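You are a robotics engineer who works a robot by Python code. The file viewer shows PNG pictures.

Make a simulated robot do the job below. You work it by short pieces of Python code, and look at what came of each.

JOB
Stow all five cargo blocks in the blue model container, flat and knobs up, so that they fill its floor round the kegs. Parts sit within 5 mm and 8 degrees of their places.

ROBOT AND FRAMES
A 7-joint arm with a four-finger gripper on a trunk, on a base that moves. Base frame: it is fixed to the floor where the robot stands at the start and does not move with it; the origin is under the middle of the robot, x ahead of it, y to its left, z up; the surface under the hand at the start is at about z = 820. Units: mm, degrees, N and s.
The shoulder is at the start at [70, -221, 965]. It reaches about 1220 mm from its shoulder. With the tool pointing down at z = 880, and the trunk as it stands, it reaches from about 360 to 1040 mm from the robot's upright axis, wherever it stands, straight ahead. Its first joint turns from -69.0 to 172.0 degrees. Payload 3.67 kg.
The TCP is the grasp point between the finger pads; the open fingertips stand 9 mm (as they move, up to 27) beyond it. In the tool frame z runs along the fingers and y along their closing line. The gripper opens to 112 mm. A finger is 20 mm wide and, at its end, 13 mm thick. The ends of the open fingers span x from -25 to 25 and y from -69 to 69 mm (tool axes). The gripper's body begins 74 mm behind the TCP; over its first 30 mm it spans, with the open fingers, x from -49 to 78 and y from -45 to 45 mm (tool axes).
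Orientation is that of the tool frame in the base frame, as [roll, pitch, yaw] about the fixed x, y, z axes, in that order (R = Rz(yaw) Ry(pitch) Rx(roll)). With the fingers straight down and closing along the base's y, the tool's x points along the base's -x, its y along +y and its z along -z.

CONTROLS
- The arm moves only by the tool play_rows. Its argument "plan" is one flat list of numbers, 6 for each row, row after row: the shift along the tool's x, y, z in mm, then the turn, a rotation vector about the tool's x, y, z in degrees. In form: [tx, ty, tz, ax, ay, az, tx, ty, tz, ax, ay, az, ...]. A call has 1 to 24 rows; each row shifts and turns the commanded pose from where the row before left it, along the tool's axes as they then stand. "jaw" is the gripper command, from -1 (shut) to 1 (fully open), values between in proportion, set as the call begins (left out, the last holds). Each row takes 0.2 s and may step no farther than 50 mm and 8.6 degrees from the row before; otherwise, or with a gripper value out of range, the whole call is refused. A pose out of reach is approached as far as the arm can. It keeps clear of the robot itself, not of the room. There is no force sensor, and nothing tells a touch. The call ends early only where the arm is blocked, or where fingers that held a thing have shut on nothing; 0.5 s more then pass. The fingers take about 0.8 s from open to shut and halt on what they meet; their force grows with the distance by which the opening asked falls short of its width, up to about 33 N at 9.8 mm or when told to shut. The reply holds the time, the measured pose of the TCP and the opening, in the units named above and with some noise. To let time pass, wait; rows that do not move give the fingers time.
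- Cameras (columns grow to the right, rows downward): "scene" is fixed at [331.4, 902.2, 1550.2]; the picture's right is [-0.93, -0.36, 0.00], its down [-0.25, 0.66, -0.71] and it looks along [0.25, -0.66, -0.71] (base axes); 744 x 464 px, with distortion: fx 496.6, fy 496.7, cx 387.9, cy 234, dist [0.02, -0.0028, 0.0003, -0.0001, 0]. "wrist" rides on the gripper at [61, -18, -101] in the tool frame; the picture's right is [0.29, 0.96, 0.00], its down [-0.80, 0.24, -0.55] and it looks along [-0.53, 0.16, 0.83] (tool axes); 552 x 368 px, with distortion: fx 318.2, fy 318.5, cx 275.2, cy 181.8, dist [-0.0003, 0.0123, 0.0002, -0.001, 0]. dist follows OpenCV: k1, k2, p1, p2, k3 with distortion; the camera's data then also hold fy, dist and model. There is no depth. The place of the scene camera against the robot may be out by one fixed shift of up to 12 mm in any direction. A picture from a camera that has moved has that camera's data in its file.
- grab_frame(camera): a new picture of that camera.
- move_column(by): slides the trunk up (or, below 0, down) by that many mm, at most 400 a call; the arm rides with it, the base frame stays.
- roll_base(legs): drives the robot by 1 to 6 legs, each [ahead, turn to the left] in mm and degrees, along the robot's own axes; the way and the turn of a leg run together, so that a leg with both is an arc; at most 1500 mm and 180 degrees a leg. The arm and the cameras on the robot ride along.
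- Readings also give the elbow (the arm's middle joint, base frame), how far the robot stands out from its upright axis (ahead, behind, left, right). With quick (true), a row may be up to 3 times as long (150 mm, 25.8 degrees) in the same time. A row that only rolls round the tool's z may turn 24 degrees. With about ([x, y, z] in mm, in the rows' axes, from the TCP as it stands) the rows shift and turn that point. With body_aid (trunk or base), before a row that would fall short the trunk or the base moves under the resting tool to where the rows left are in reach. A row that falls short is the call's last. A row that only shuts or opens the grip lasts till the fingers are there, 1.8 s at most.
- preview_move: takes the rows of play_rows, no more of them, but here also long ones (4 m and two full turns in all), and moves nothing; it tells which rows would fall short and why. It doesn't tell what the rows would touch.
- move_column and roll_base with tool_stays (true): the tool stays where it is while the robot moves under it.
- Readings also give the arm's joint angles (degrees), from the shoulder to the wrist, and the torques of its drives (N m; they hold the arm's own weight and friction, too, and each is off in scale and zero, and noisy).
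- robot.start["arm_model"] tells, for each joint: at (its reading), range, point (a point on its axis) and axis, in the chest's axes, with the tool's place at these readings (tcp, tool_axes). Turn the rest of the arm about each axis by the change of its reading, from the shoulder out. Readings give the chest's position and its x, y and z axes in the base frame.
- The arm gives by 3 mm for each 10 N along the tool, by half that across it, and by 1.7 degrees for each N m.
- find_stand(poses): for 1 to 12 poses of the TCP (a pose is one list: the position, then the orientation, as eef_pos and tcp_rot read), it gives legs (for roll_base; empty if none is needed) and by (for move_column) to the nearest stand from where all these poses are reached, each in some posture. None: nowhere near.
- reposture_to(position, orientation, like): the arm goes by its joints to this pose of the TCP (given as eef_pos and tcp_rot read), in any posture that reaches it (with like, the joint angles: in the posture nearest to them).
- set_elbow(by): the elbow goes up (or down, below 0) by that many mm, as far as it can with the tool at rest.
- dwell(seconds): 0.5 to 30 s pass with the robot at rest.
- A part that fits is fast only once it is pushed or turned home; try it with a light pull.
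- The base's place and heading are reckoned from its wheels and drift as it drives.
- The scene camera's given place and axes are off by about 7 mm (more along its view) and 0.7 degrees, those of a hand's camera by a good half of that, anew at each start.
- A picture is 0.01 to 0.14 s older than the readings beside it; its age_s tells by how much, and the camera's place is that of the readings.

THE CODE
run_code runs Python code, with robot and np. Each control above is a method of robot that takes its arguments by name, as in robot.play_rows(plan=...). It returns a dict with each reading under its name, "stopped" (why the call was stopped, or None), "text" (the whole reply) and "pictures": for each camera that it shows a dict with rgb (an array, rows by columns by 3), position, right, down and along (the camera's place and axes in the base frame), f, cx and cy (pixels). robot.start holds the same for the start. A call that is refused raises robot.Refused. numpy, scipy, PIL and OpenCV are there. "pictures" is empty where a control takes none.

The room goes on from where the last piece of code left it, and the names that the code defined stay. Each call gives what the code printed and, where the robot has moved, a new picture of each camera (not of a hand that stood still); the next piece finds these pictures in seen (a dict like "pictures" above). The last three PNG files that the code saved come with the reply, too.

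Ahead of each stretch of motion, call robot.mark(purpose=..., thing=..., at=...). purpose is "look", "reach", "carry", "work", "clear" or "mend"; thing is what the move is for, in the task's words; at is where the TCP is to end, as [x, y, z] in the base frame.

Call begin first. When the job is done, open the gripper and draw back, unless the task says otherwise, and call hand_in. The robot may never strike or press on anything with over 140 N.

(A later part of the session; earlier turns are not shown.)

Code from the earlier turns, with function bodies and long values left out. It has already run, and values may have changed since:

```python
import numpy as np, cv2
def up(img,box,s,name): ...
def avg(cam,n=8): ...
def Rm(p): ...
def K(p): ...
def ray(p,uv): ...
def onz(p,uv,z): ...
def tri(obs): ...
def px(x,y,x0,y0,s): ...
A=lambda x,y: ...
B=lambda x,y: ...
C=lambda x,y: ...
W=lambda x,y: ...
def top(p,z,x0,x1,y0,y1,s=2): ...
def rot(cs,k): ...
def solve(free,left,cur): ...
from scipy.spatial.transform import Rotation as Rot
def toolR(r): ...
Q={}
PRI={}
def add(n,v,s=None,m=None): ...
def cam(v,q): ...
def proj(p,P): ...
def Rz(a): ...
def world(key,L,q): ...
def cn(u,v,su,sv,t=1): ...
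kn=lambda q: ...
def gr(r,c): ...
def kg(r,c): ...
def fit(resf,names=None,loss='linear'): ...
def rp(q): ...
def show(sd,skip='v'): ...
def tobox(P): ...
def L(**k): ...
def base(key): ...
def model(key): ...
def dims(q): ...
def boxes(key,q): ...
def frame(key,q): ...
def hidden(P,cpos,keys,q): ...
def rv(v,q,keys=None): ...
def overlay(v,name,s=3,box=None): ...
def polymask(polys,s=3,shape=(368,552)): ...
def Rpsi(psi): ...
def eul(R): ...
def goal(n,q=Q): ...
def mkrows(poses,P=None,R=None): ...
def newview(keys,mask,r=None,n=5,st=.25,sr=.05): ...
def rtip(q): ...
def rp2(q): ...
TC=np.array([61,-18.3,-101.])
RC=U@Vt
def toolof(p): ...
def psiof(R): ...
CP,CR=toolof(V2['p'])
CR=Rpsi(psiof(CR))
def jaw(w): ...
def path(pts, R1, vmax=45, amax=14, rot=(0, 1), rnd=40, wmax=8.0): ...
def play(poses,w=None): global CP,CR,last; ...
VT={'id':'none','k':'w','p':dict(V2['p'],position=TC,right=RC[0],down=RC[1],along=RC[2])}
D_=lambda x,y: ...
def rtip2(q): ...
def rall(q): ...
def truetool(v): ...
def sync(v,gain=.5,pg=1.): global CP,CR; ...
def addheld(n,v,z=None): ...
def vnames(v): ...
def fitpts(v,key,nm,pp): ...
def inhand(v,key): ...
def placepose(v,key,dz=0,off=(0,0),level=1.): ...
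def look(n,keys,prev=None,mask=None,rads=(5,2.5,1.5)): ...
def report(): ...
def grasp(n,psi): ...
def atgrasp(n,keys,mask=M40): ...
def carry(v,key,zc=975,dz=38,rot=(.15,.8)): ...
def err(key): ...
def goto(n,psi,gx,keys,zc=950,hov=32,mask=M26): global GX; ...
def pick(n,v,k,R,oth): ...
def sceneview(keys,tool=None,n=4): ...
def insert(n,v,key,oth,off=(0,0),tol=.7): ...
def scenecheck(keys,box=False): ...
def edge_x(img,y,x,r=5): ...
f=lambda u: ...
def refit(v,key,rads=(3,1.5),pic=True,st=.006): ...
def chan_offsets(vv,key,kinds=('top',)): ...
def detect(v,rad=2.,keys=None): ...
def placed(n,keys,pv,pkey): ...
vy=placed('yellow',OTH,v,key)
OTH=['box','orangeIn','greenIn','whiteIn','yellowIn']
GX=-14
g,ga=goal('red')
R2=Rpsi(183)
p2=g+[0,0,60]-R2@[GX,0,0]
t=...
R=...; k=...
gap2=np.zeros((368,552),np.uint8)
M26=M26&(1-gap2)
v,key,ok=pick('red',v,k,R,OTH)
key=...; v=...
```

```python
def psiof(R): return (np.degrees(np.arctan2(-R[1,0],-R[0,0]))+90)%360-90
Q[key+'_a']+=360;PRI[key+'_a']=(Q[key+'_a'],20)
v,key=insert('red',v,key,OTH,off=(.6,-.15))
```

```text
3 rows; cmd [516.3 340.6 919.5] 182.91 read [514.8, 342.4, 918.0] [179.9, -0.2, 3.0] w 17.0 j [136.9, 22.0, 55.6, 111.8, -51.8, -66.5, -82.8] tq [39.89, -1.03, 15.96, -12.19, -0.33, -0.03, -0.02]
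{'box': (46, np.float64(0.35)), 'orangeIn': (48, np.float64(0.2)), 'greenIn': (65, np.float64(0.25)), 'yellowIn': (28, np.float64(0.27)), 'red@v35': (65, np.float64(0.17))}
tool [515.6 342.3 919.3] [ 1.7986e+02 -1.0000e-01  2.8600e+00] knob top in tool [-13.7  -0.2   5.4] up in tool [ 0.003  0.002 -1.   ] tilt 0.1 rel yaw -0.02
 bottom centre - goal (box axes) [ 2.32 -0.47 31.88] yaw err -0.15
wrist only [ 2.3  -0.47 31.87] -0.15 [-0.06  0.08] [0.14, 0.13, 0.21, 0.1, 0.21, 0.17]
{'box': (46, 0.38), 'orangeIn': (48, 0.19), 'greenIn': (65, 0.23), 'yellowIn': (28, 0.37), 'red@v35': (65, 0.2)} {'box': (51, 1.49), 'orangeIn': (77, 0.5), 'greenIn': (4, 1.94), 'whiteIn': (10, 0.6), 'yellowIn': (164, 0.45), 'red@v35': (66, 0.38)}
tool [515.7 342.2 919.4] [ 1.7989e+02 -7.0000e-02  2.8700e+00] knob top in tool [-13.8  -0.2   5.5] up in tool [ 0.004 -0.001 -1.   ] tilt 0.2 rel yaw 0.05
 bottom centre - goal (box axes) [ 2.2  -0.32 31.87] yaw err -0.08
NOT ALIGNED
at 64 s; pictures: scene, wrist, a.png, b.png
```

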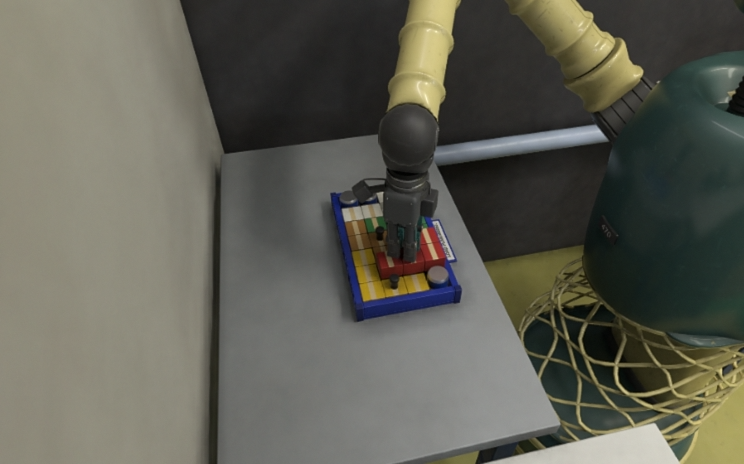

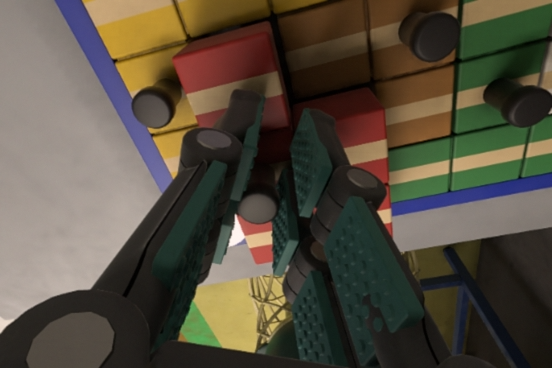

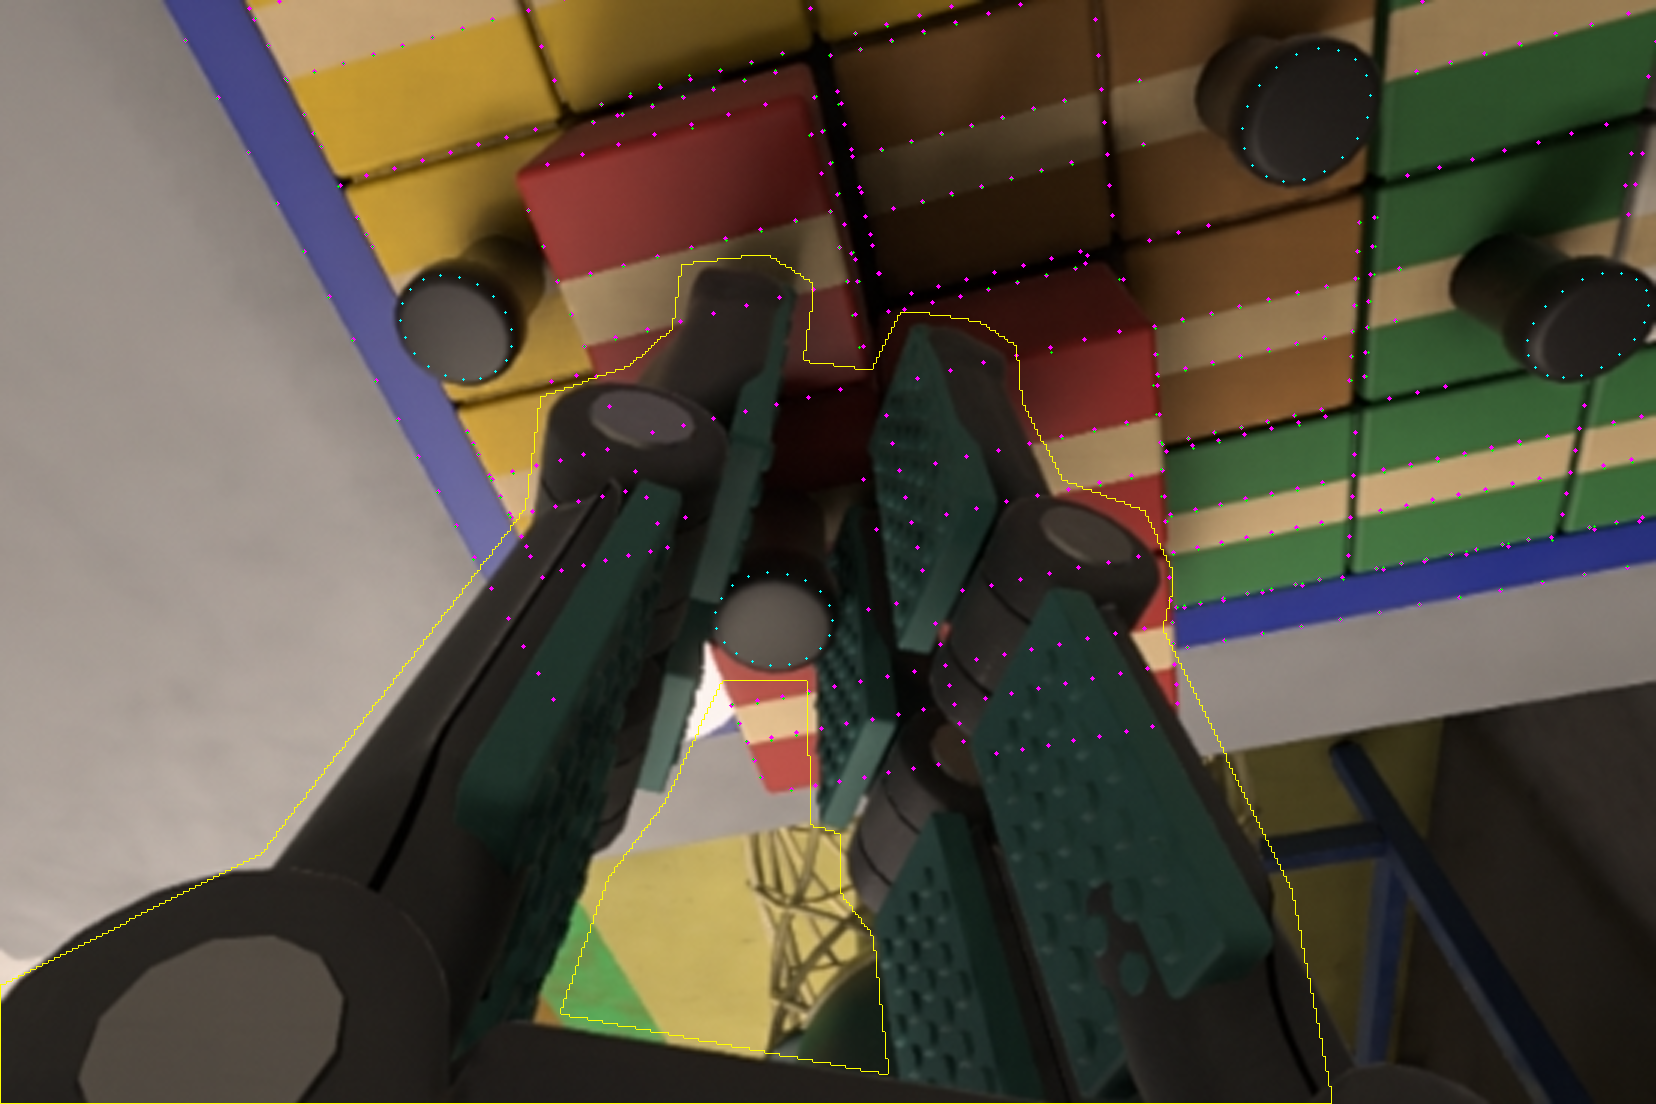

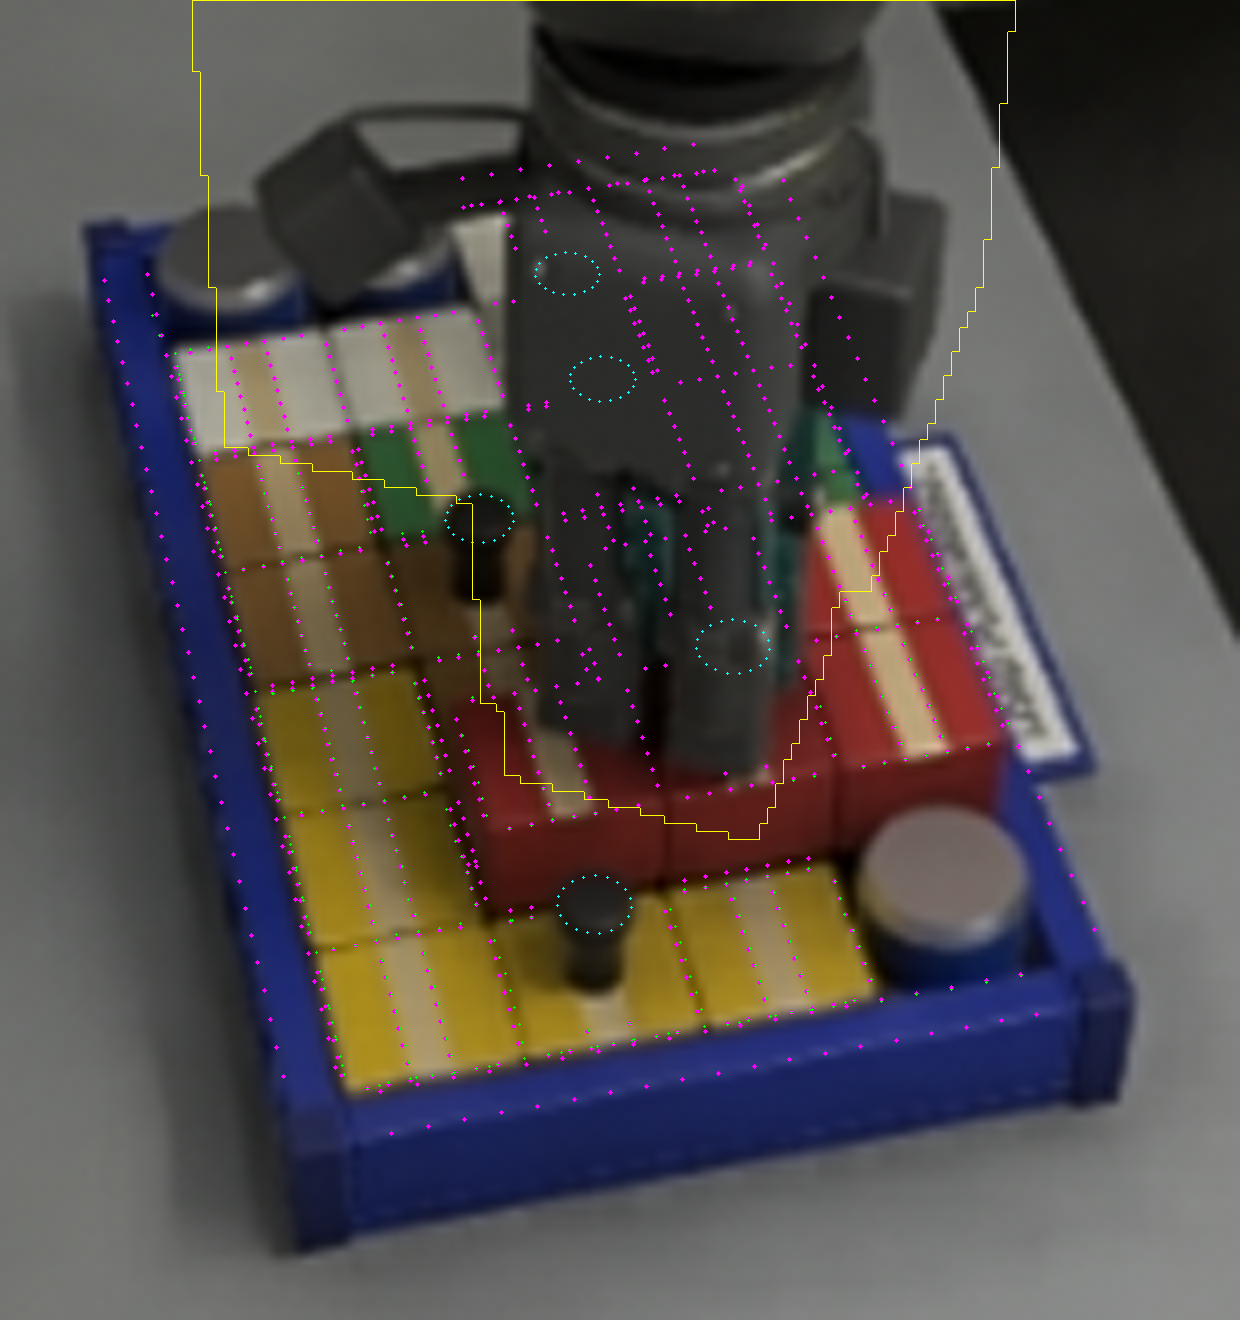

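```python
sync(v,1.,1.);p,R=placepose(v,key,dz=.5,off=(.9,-.25));h=CP[2]-p[2]
play([(p+[0,0,h*f],R) for f in(.97,.9,.79,.63,.44,.24,.09,0)]);v,key=look('red',OTH,(v,key))
```

```text
8 rows; cmd [516.2 340.9 888.1] 182.95 read [514.9, 341.6, 886.7] [179.9, -0.2, 3.0] w 17.0 j [135.6, 21.3, 53.9, 113.1, -53.7, -63.6, -81.8] tq [40.67, 0.04, 16.35, -11.61, -0.09, -0.27, -0.06]
{'box': (36, np.float64(0.31)), 'orangeIn': (64, np.float64(0.22)), 'greenIn': (63, np.float64(0.26)), 'yellowIn': (29, np.float64(0.36)), 'red@v36': (47, np.float64(0.53))}
tool [515.4 341.6 887.5] [179.79  -0.18   2.89] knob top in tool [-11.1   2.9   0. ] up in tool [-0.028  0.09  -0.996] tilt 5.3 rel yaw -1.19
 bottom centre - goal (box axes) [ 0.94 -4.37  5.69] yaw err -1.29
at 66 s; pictures: scene, wrist, a.png
```

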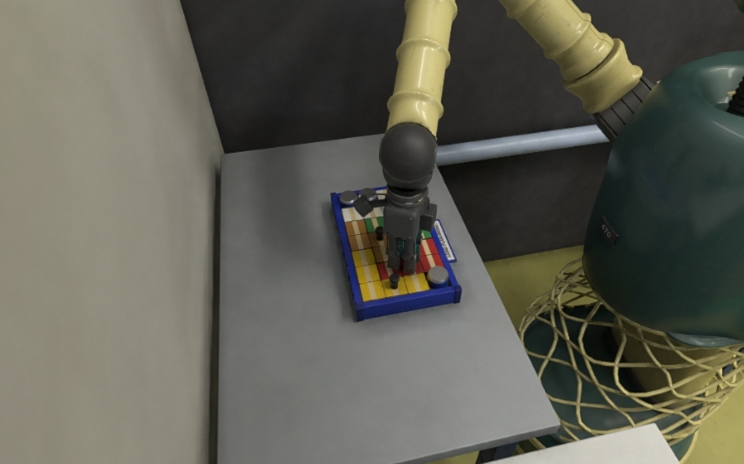

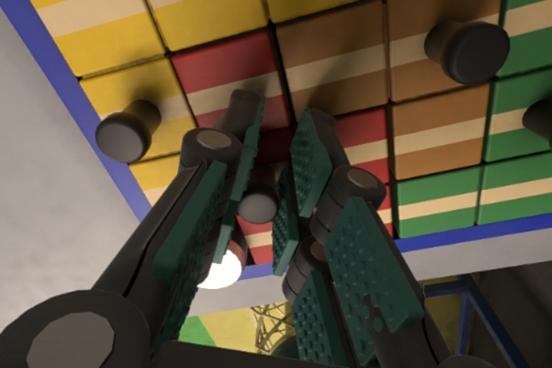

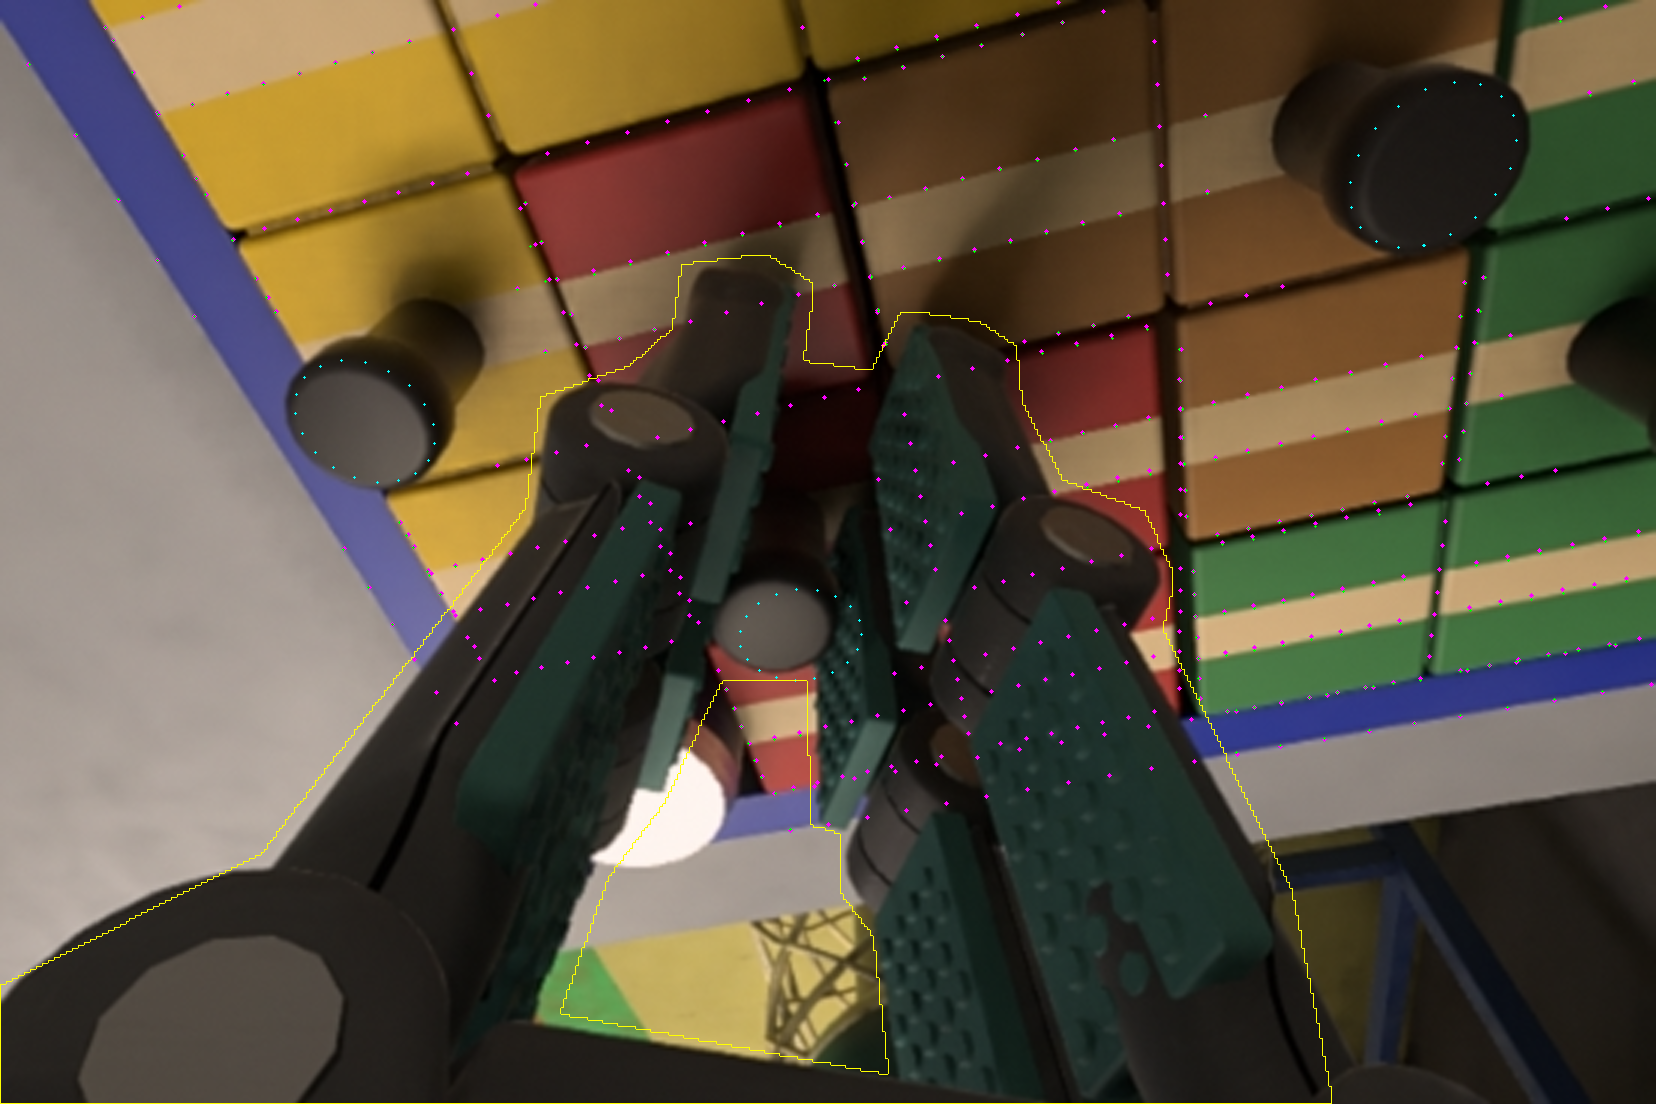

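```python
a,b=truetool(v);g,ga=goal('red');o=a+b@[-13.7,-.2,5.4]-[0,0,Q['H']+Q['kh']]
for s_,x in zip(('x','y','z','a','rx','ry'),(o[0],o[1],o[2]-Q['zt'],ga-.1,0,0)):add(f'{key}_{s_}',x,20)
s=refit(v,key,rads=(1.5,1.2),pic=False);e,ea=err(key)
assert abs(e[2])<1 and np.hypot(Q[key+'_rx'],Q[key+'_ry'])<1
sync(v,1.,1.);end=np.array([560,120,1060.])
robot.mark(purpose='clear',thing='red cargo block',at=end.tolist())
play([(CP,CR)],w=32)
pl=path([[CP[0],CP[1],935]],CR,amax=12);play(pl)
pl=path([[CP[0],CP[1],985],end],Rpsi(160),rnd=50);t=robot.preview_move(plan=mkrows(pl))['text'];print(t)
if 'every row' in t: play(pl,w=112)
```

```text
wrist only [ 1.76  0.29 -0.17] -0.08 [-0.29  0.1 ] [0.16, 0.17, 0.23, 0.13, 0.26, 0.17]
{'box': (36, 0.28), 'orangeIn': (68, 0.25), 'greenIn': (65, 0.28), 'yellowIn': (34, 0.58), 'red@v36': (46, 0.19)} {'box': (59, 1.4), 'orangeIn': (49, 0.56), 'whiteIn': (10, 0.62), 'yellowIn': (154, 0.43), 'red@v36': (43, 0.24)}
tool [515.4 341.6 887.5] [ 1.7979e+02 -1.5000e-01  2.8900e+00] knob top in tool [-13.8  -0.3   5.6] up in tool [ 0.005 -0.002 -1.   ] tilt 0.4 rel yaw 0.06
 bottom centre - goal (box axes) [ 1.72  0.33 -0.13] yaw err -0.05
1 rows; cmd [515.4 341.6 887.5] 182.89 read [515.1, 341.4, 886.6] [179.9, -0.2, 3.5] w 32.1 j [135.5, 21.4, 54.0, 113.1, -53.7, -63.6, -82.2] tq [38.66, -1.13, 15.68, -11.65, -0.16, -0.11, -0.13]
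3 rows; cmd [515.4 341.6 935. ] 182.89 read [514.8, 339.3, 935.8] [-179.8, -0.2, 3.2] w 32.1 j [137.9, 22.6, 56.2, 111.5, -50.9, -67.7, -83.6] tq [38.85, -1.48, 16.02, -11.73, -0.25, -0.02, 0.01]
every row is in reach
STOPPED t: 70.0
eef_pos: [557.5, 127.1, 1057.3]
tcp_rot: [-179.3, -0.1, -19.0]
width: 111.8
joint angles: [156.1, 45.6, 50.2, 120.1, -47.4, -83.0, -72.9]
joint torques: [27.31, -12.12, 15.66, -13.27, -0.14, -0.09, 0.01]
elbow: [512.0, -354.6, 1308.5]
joints allow a turn about the tool's z of: [250.0, -110.0]
trunk travel left (down, up): [-413.0, 427.0]
robot x, y, heading: [-3.4, -1.9, 32.3]
stands out: [617.0, 280.0, 300.0, 667.0]
chest position: [0.0, 1.5, 965.6]
chest axes: [[0.8467, 0.532, -0.0007], [-0.532, 0.8467, -0.0009], [0.0001, 0.0011, 1.0]]
stopped in row 9: the arm was blocked; the commanded pose is now the measured one
Traceback (most recent call last):
  File "code42", line 11, in <module>
    if 'every row' in t: play(pl,w=112)
                         ~~~~^^^^^^^^^^
  File "code12", line 29, in play
    if last['stopped']: print('STOPPED',last['text']);raise RuntimeError('stopped')
                                                      ^^^^^^^^^^^^^^^^^^^^^^^^^^^^^
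RuntimeError: stopped
at 70 s; pictures: scene, wrist
```

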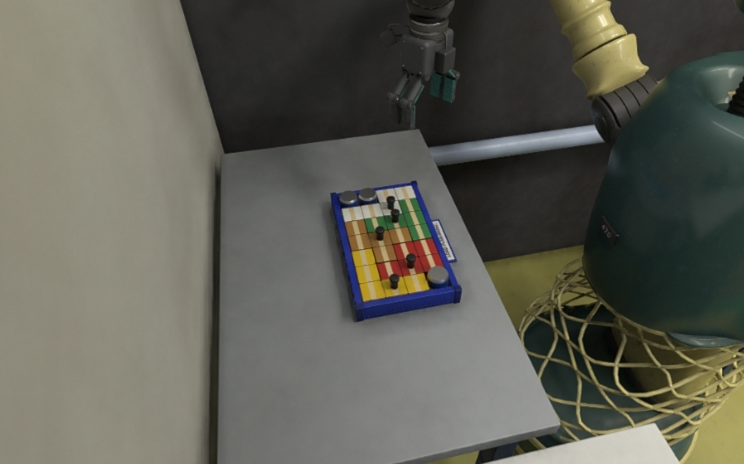

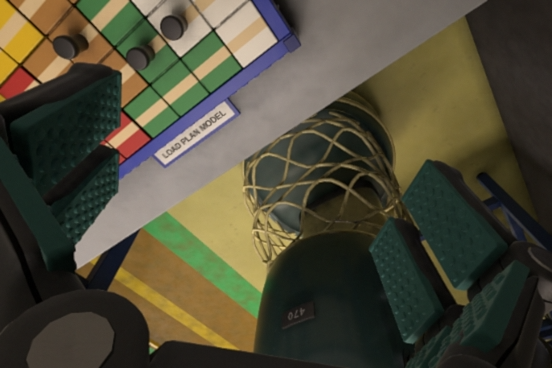

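```python
CP=np.array(last['eef_pos']);CR=toolR(last['tcp_rot'])
el=np.array(last['elbow']);print('elbow in box axes',tobox(el).round(),'side wall at -579')
sh=Rz(32.2)@[69.9,-221.4,0]+[0,0,965];wr_=CP+CR@[0,0,-221];ax=(wr_-sh)/np.linalg.norm(wr_-sh)
for d in(-15,-8,8,15):
    e2=sh+Rot.from_rotvec(ax*np.radians(d)).apply(el-sh);print(d,'dz',round(e2[2]-el[2]),'u',tobox(e2)[0,0].round())
g,ga=goal('red')
for s_ in'xya':add(f'redIn_{s_}',Q[f'{key}_{s_}'],10)
b0=[Q['box_'+a] for a in'xya'];s=scenecheck(OTH+['redIn'])
up(s['p']['rgb'],(320,165,475,330),8,'a.png')
```

```text
elbow in box axes [[-503.  398.  488.]] side wall at -579
-15 dz 72 u -440.0
-8 dz 40 u -472.0
8 dz -44 u -526.0
15 dz -84 u -540.0
{'box': (86, 1.11), 'orangeIn': (156, 0.42), 'greenIn': (146, 0.33), 'whiteIn': (144, 0.22), 'yellowIn': (165, 0.29), 'redIn': (129, 0.26)}
yellow off (row,col) [ 0.66 -0.1 ] yaw -0.11
red off (row,col) [1.78 0.12] yaw 0.75
white off (row,col) [-0.93  0.37] yaw 0.13
orange off (row,col) [-0.74  0.11] yaw 0.05
green off (row,col) [-1.59 -0.28] yaw 0.13
at 70 s; pictures: b.png, a.png
```

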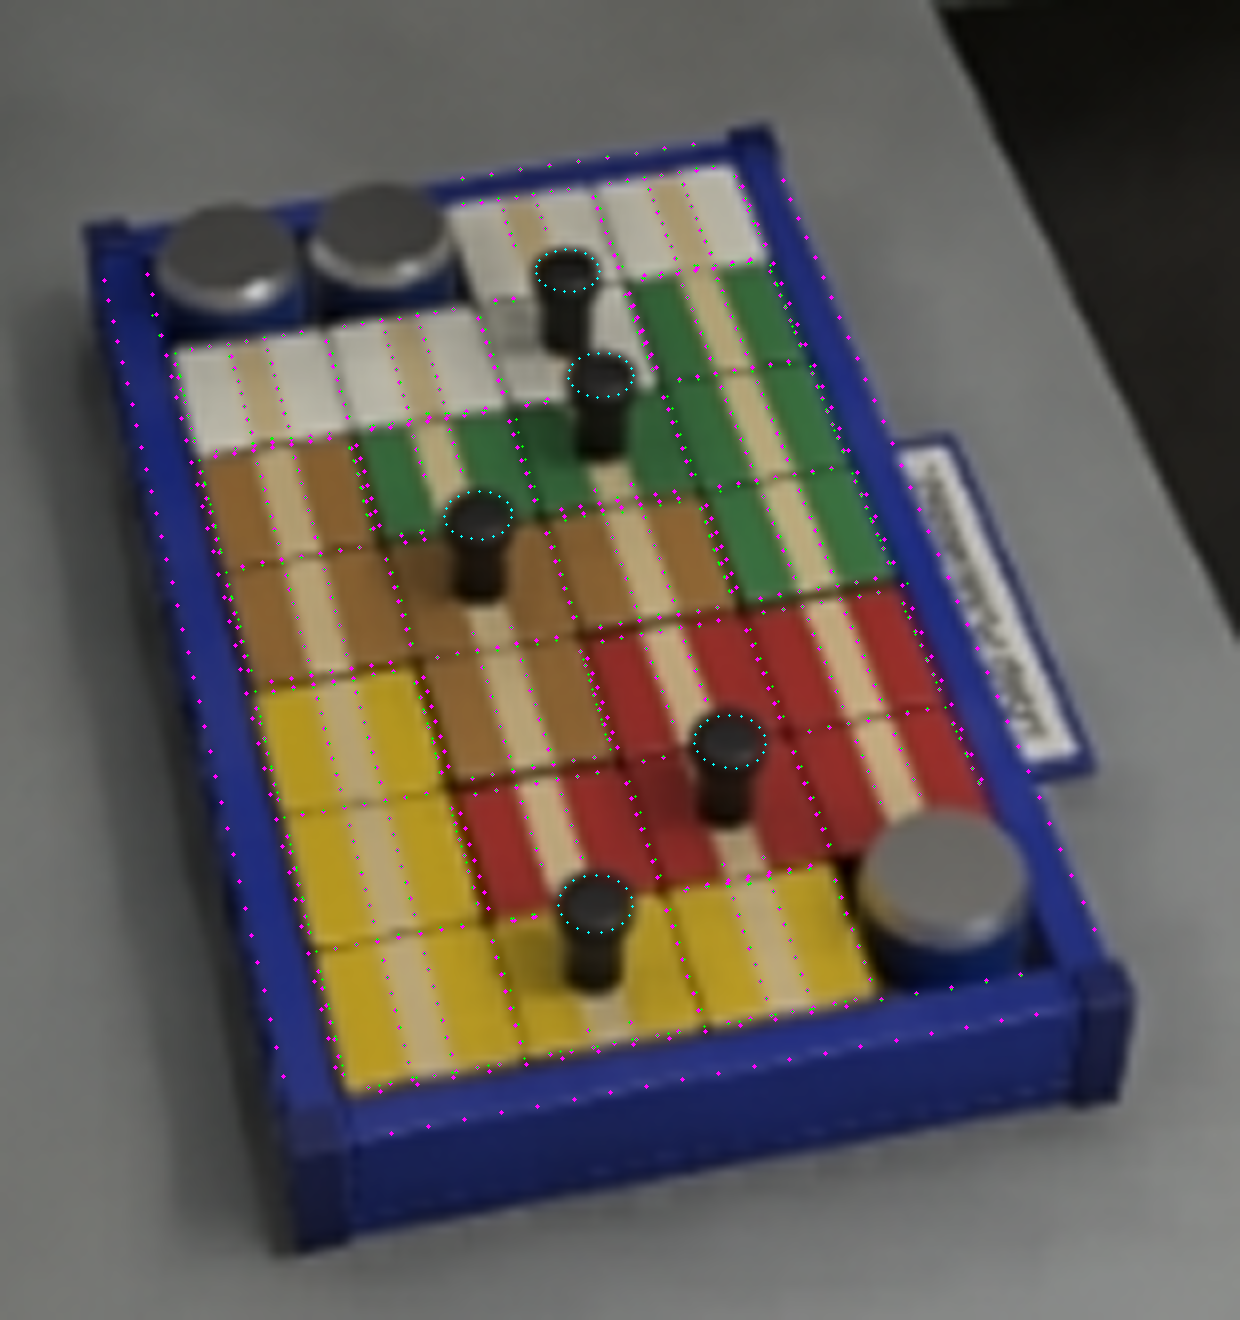

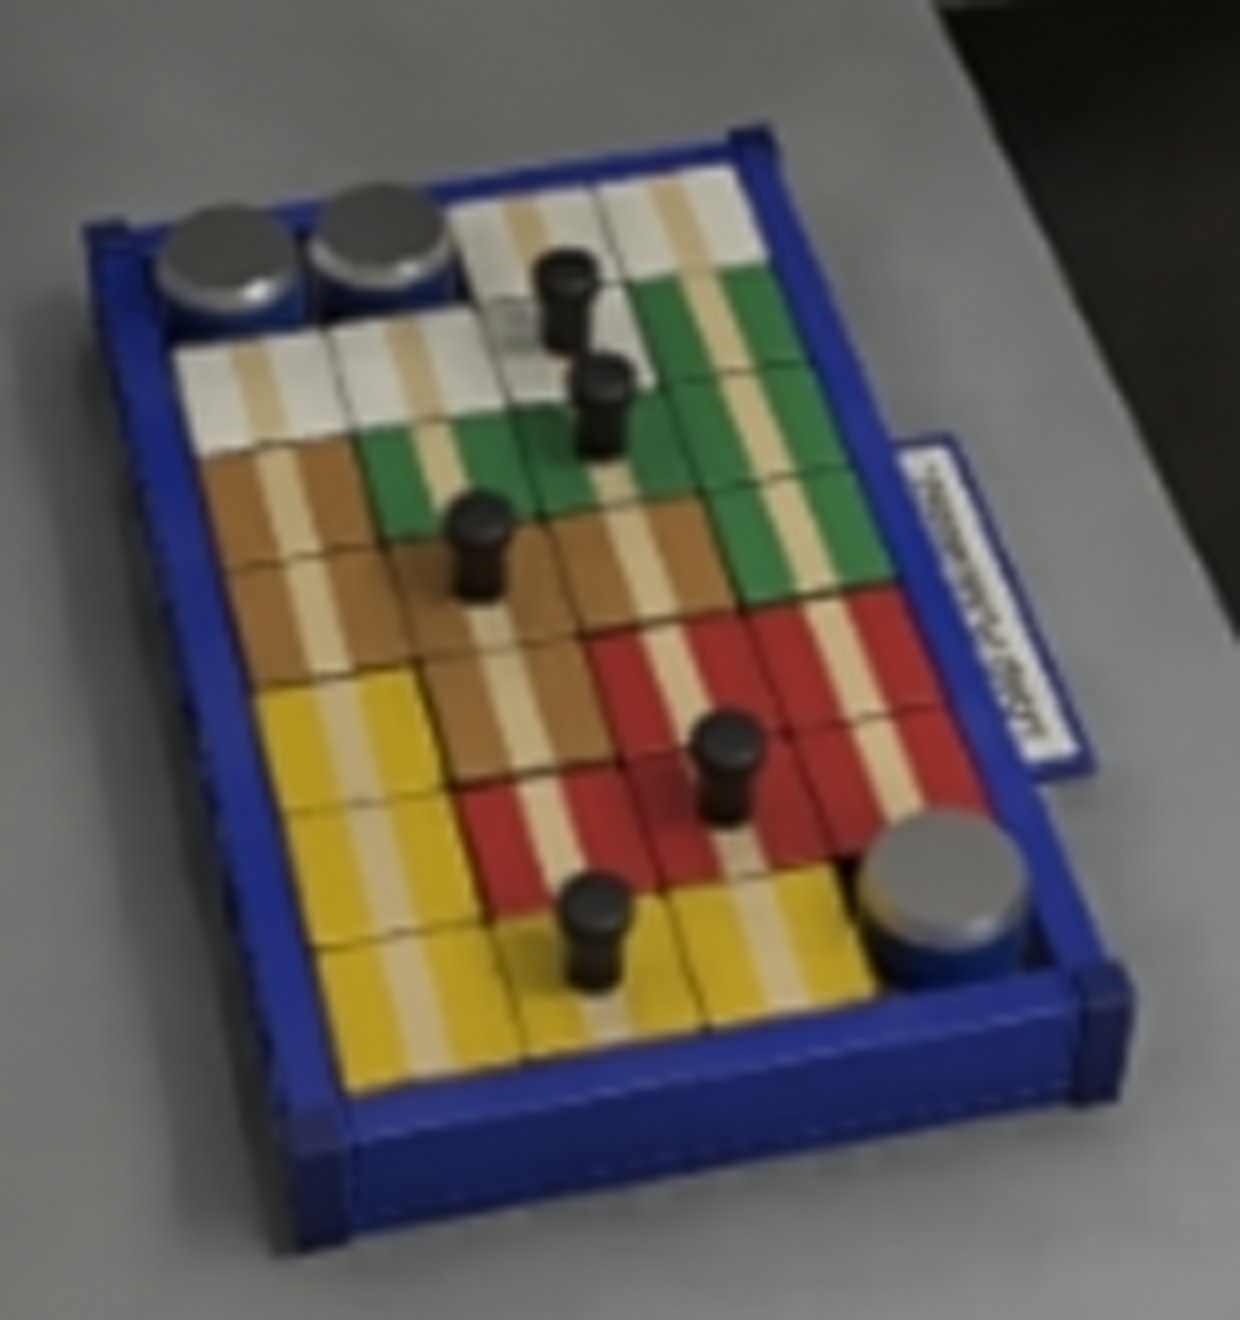

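```python
robot.mark(purpose='mend',thing='elbow clear of the side wall',at=CP.round().tolist())
r=robot.set_elbow(by=45);print(r['text']);print(tobox(r['elbow']).round())
```

```text
t: 70.9
eef_pos: [558.1, 126.5, 1056.7]
tcp_rot: [-179.3, 0.1, -19.0]
width: 111.8
joint angles: [162.8, 40.9, 41.1, 120.1, -42.9, -77.7, -78.2]
joint torques: [24.57, -15.75, 14.02, -13.56, -0.39, 0.11, 0.01]
elbow: [471.0, -345.4, 1348.2]
trunk travel left (down, up): [-413.0, 427.0]
robot x, y, heading: [-3.4, -1.8, 32.3]
stands out: [616.0, 280.0, 300.0, 639.0]
chest position: [-0.3, -1.0, 965.6]
chest axes: [[0.8469, 0.5318, 0.0002], [-0.5318, 0.8469, 0.0003], [0.0, -0.0004, 1.0]]
[[-472.  427.  527.]]
at 71 s; pictures: scene, wrist
```

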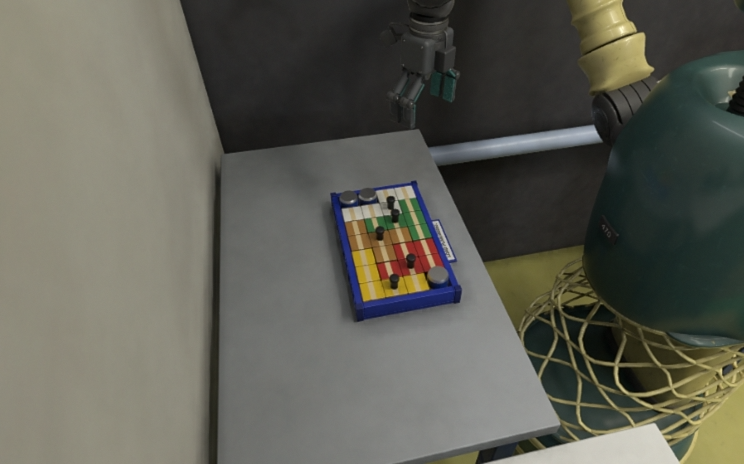

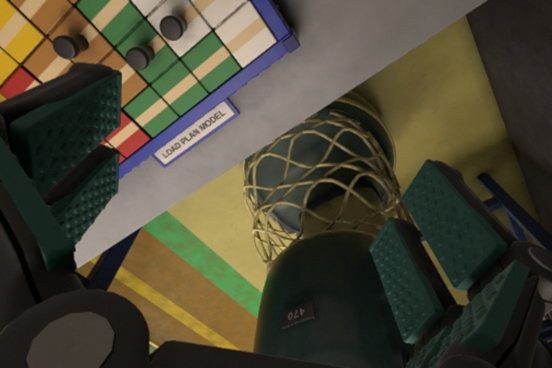

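Request:
hand_in()

```text
Handed in.
```

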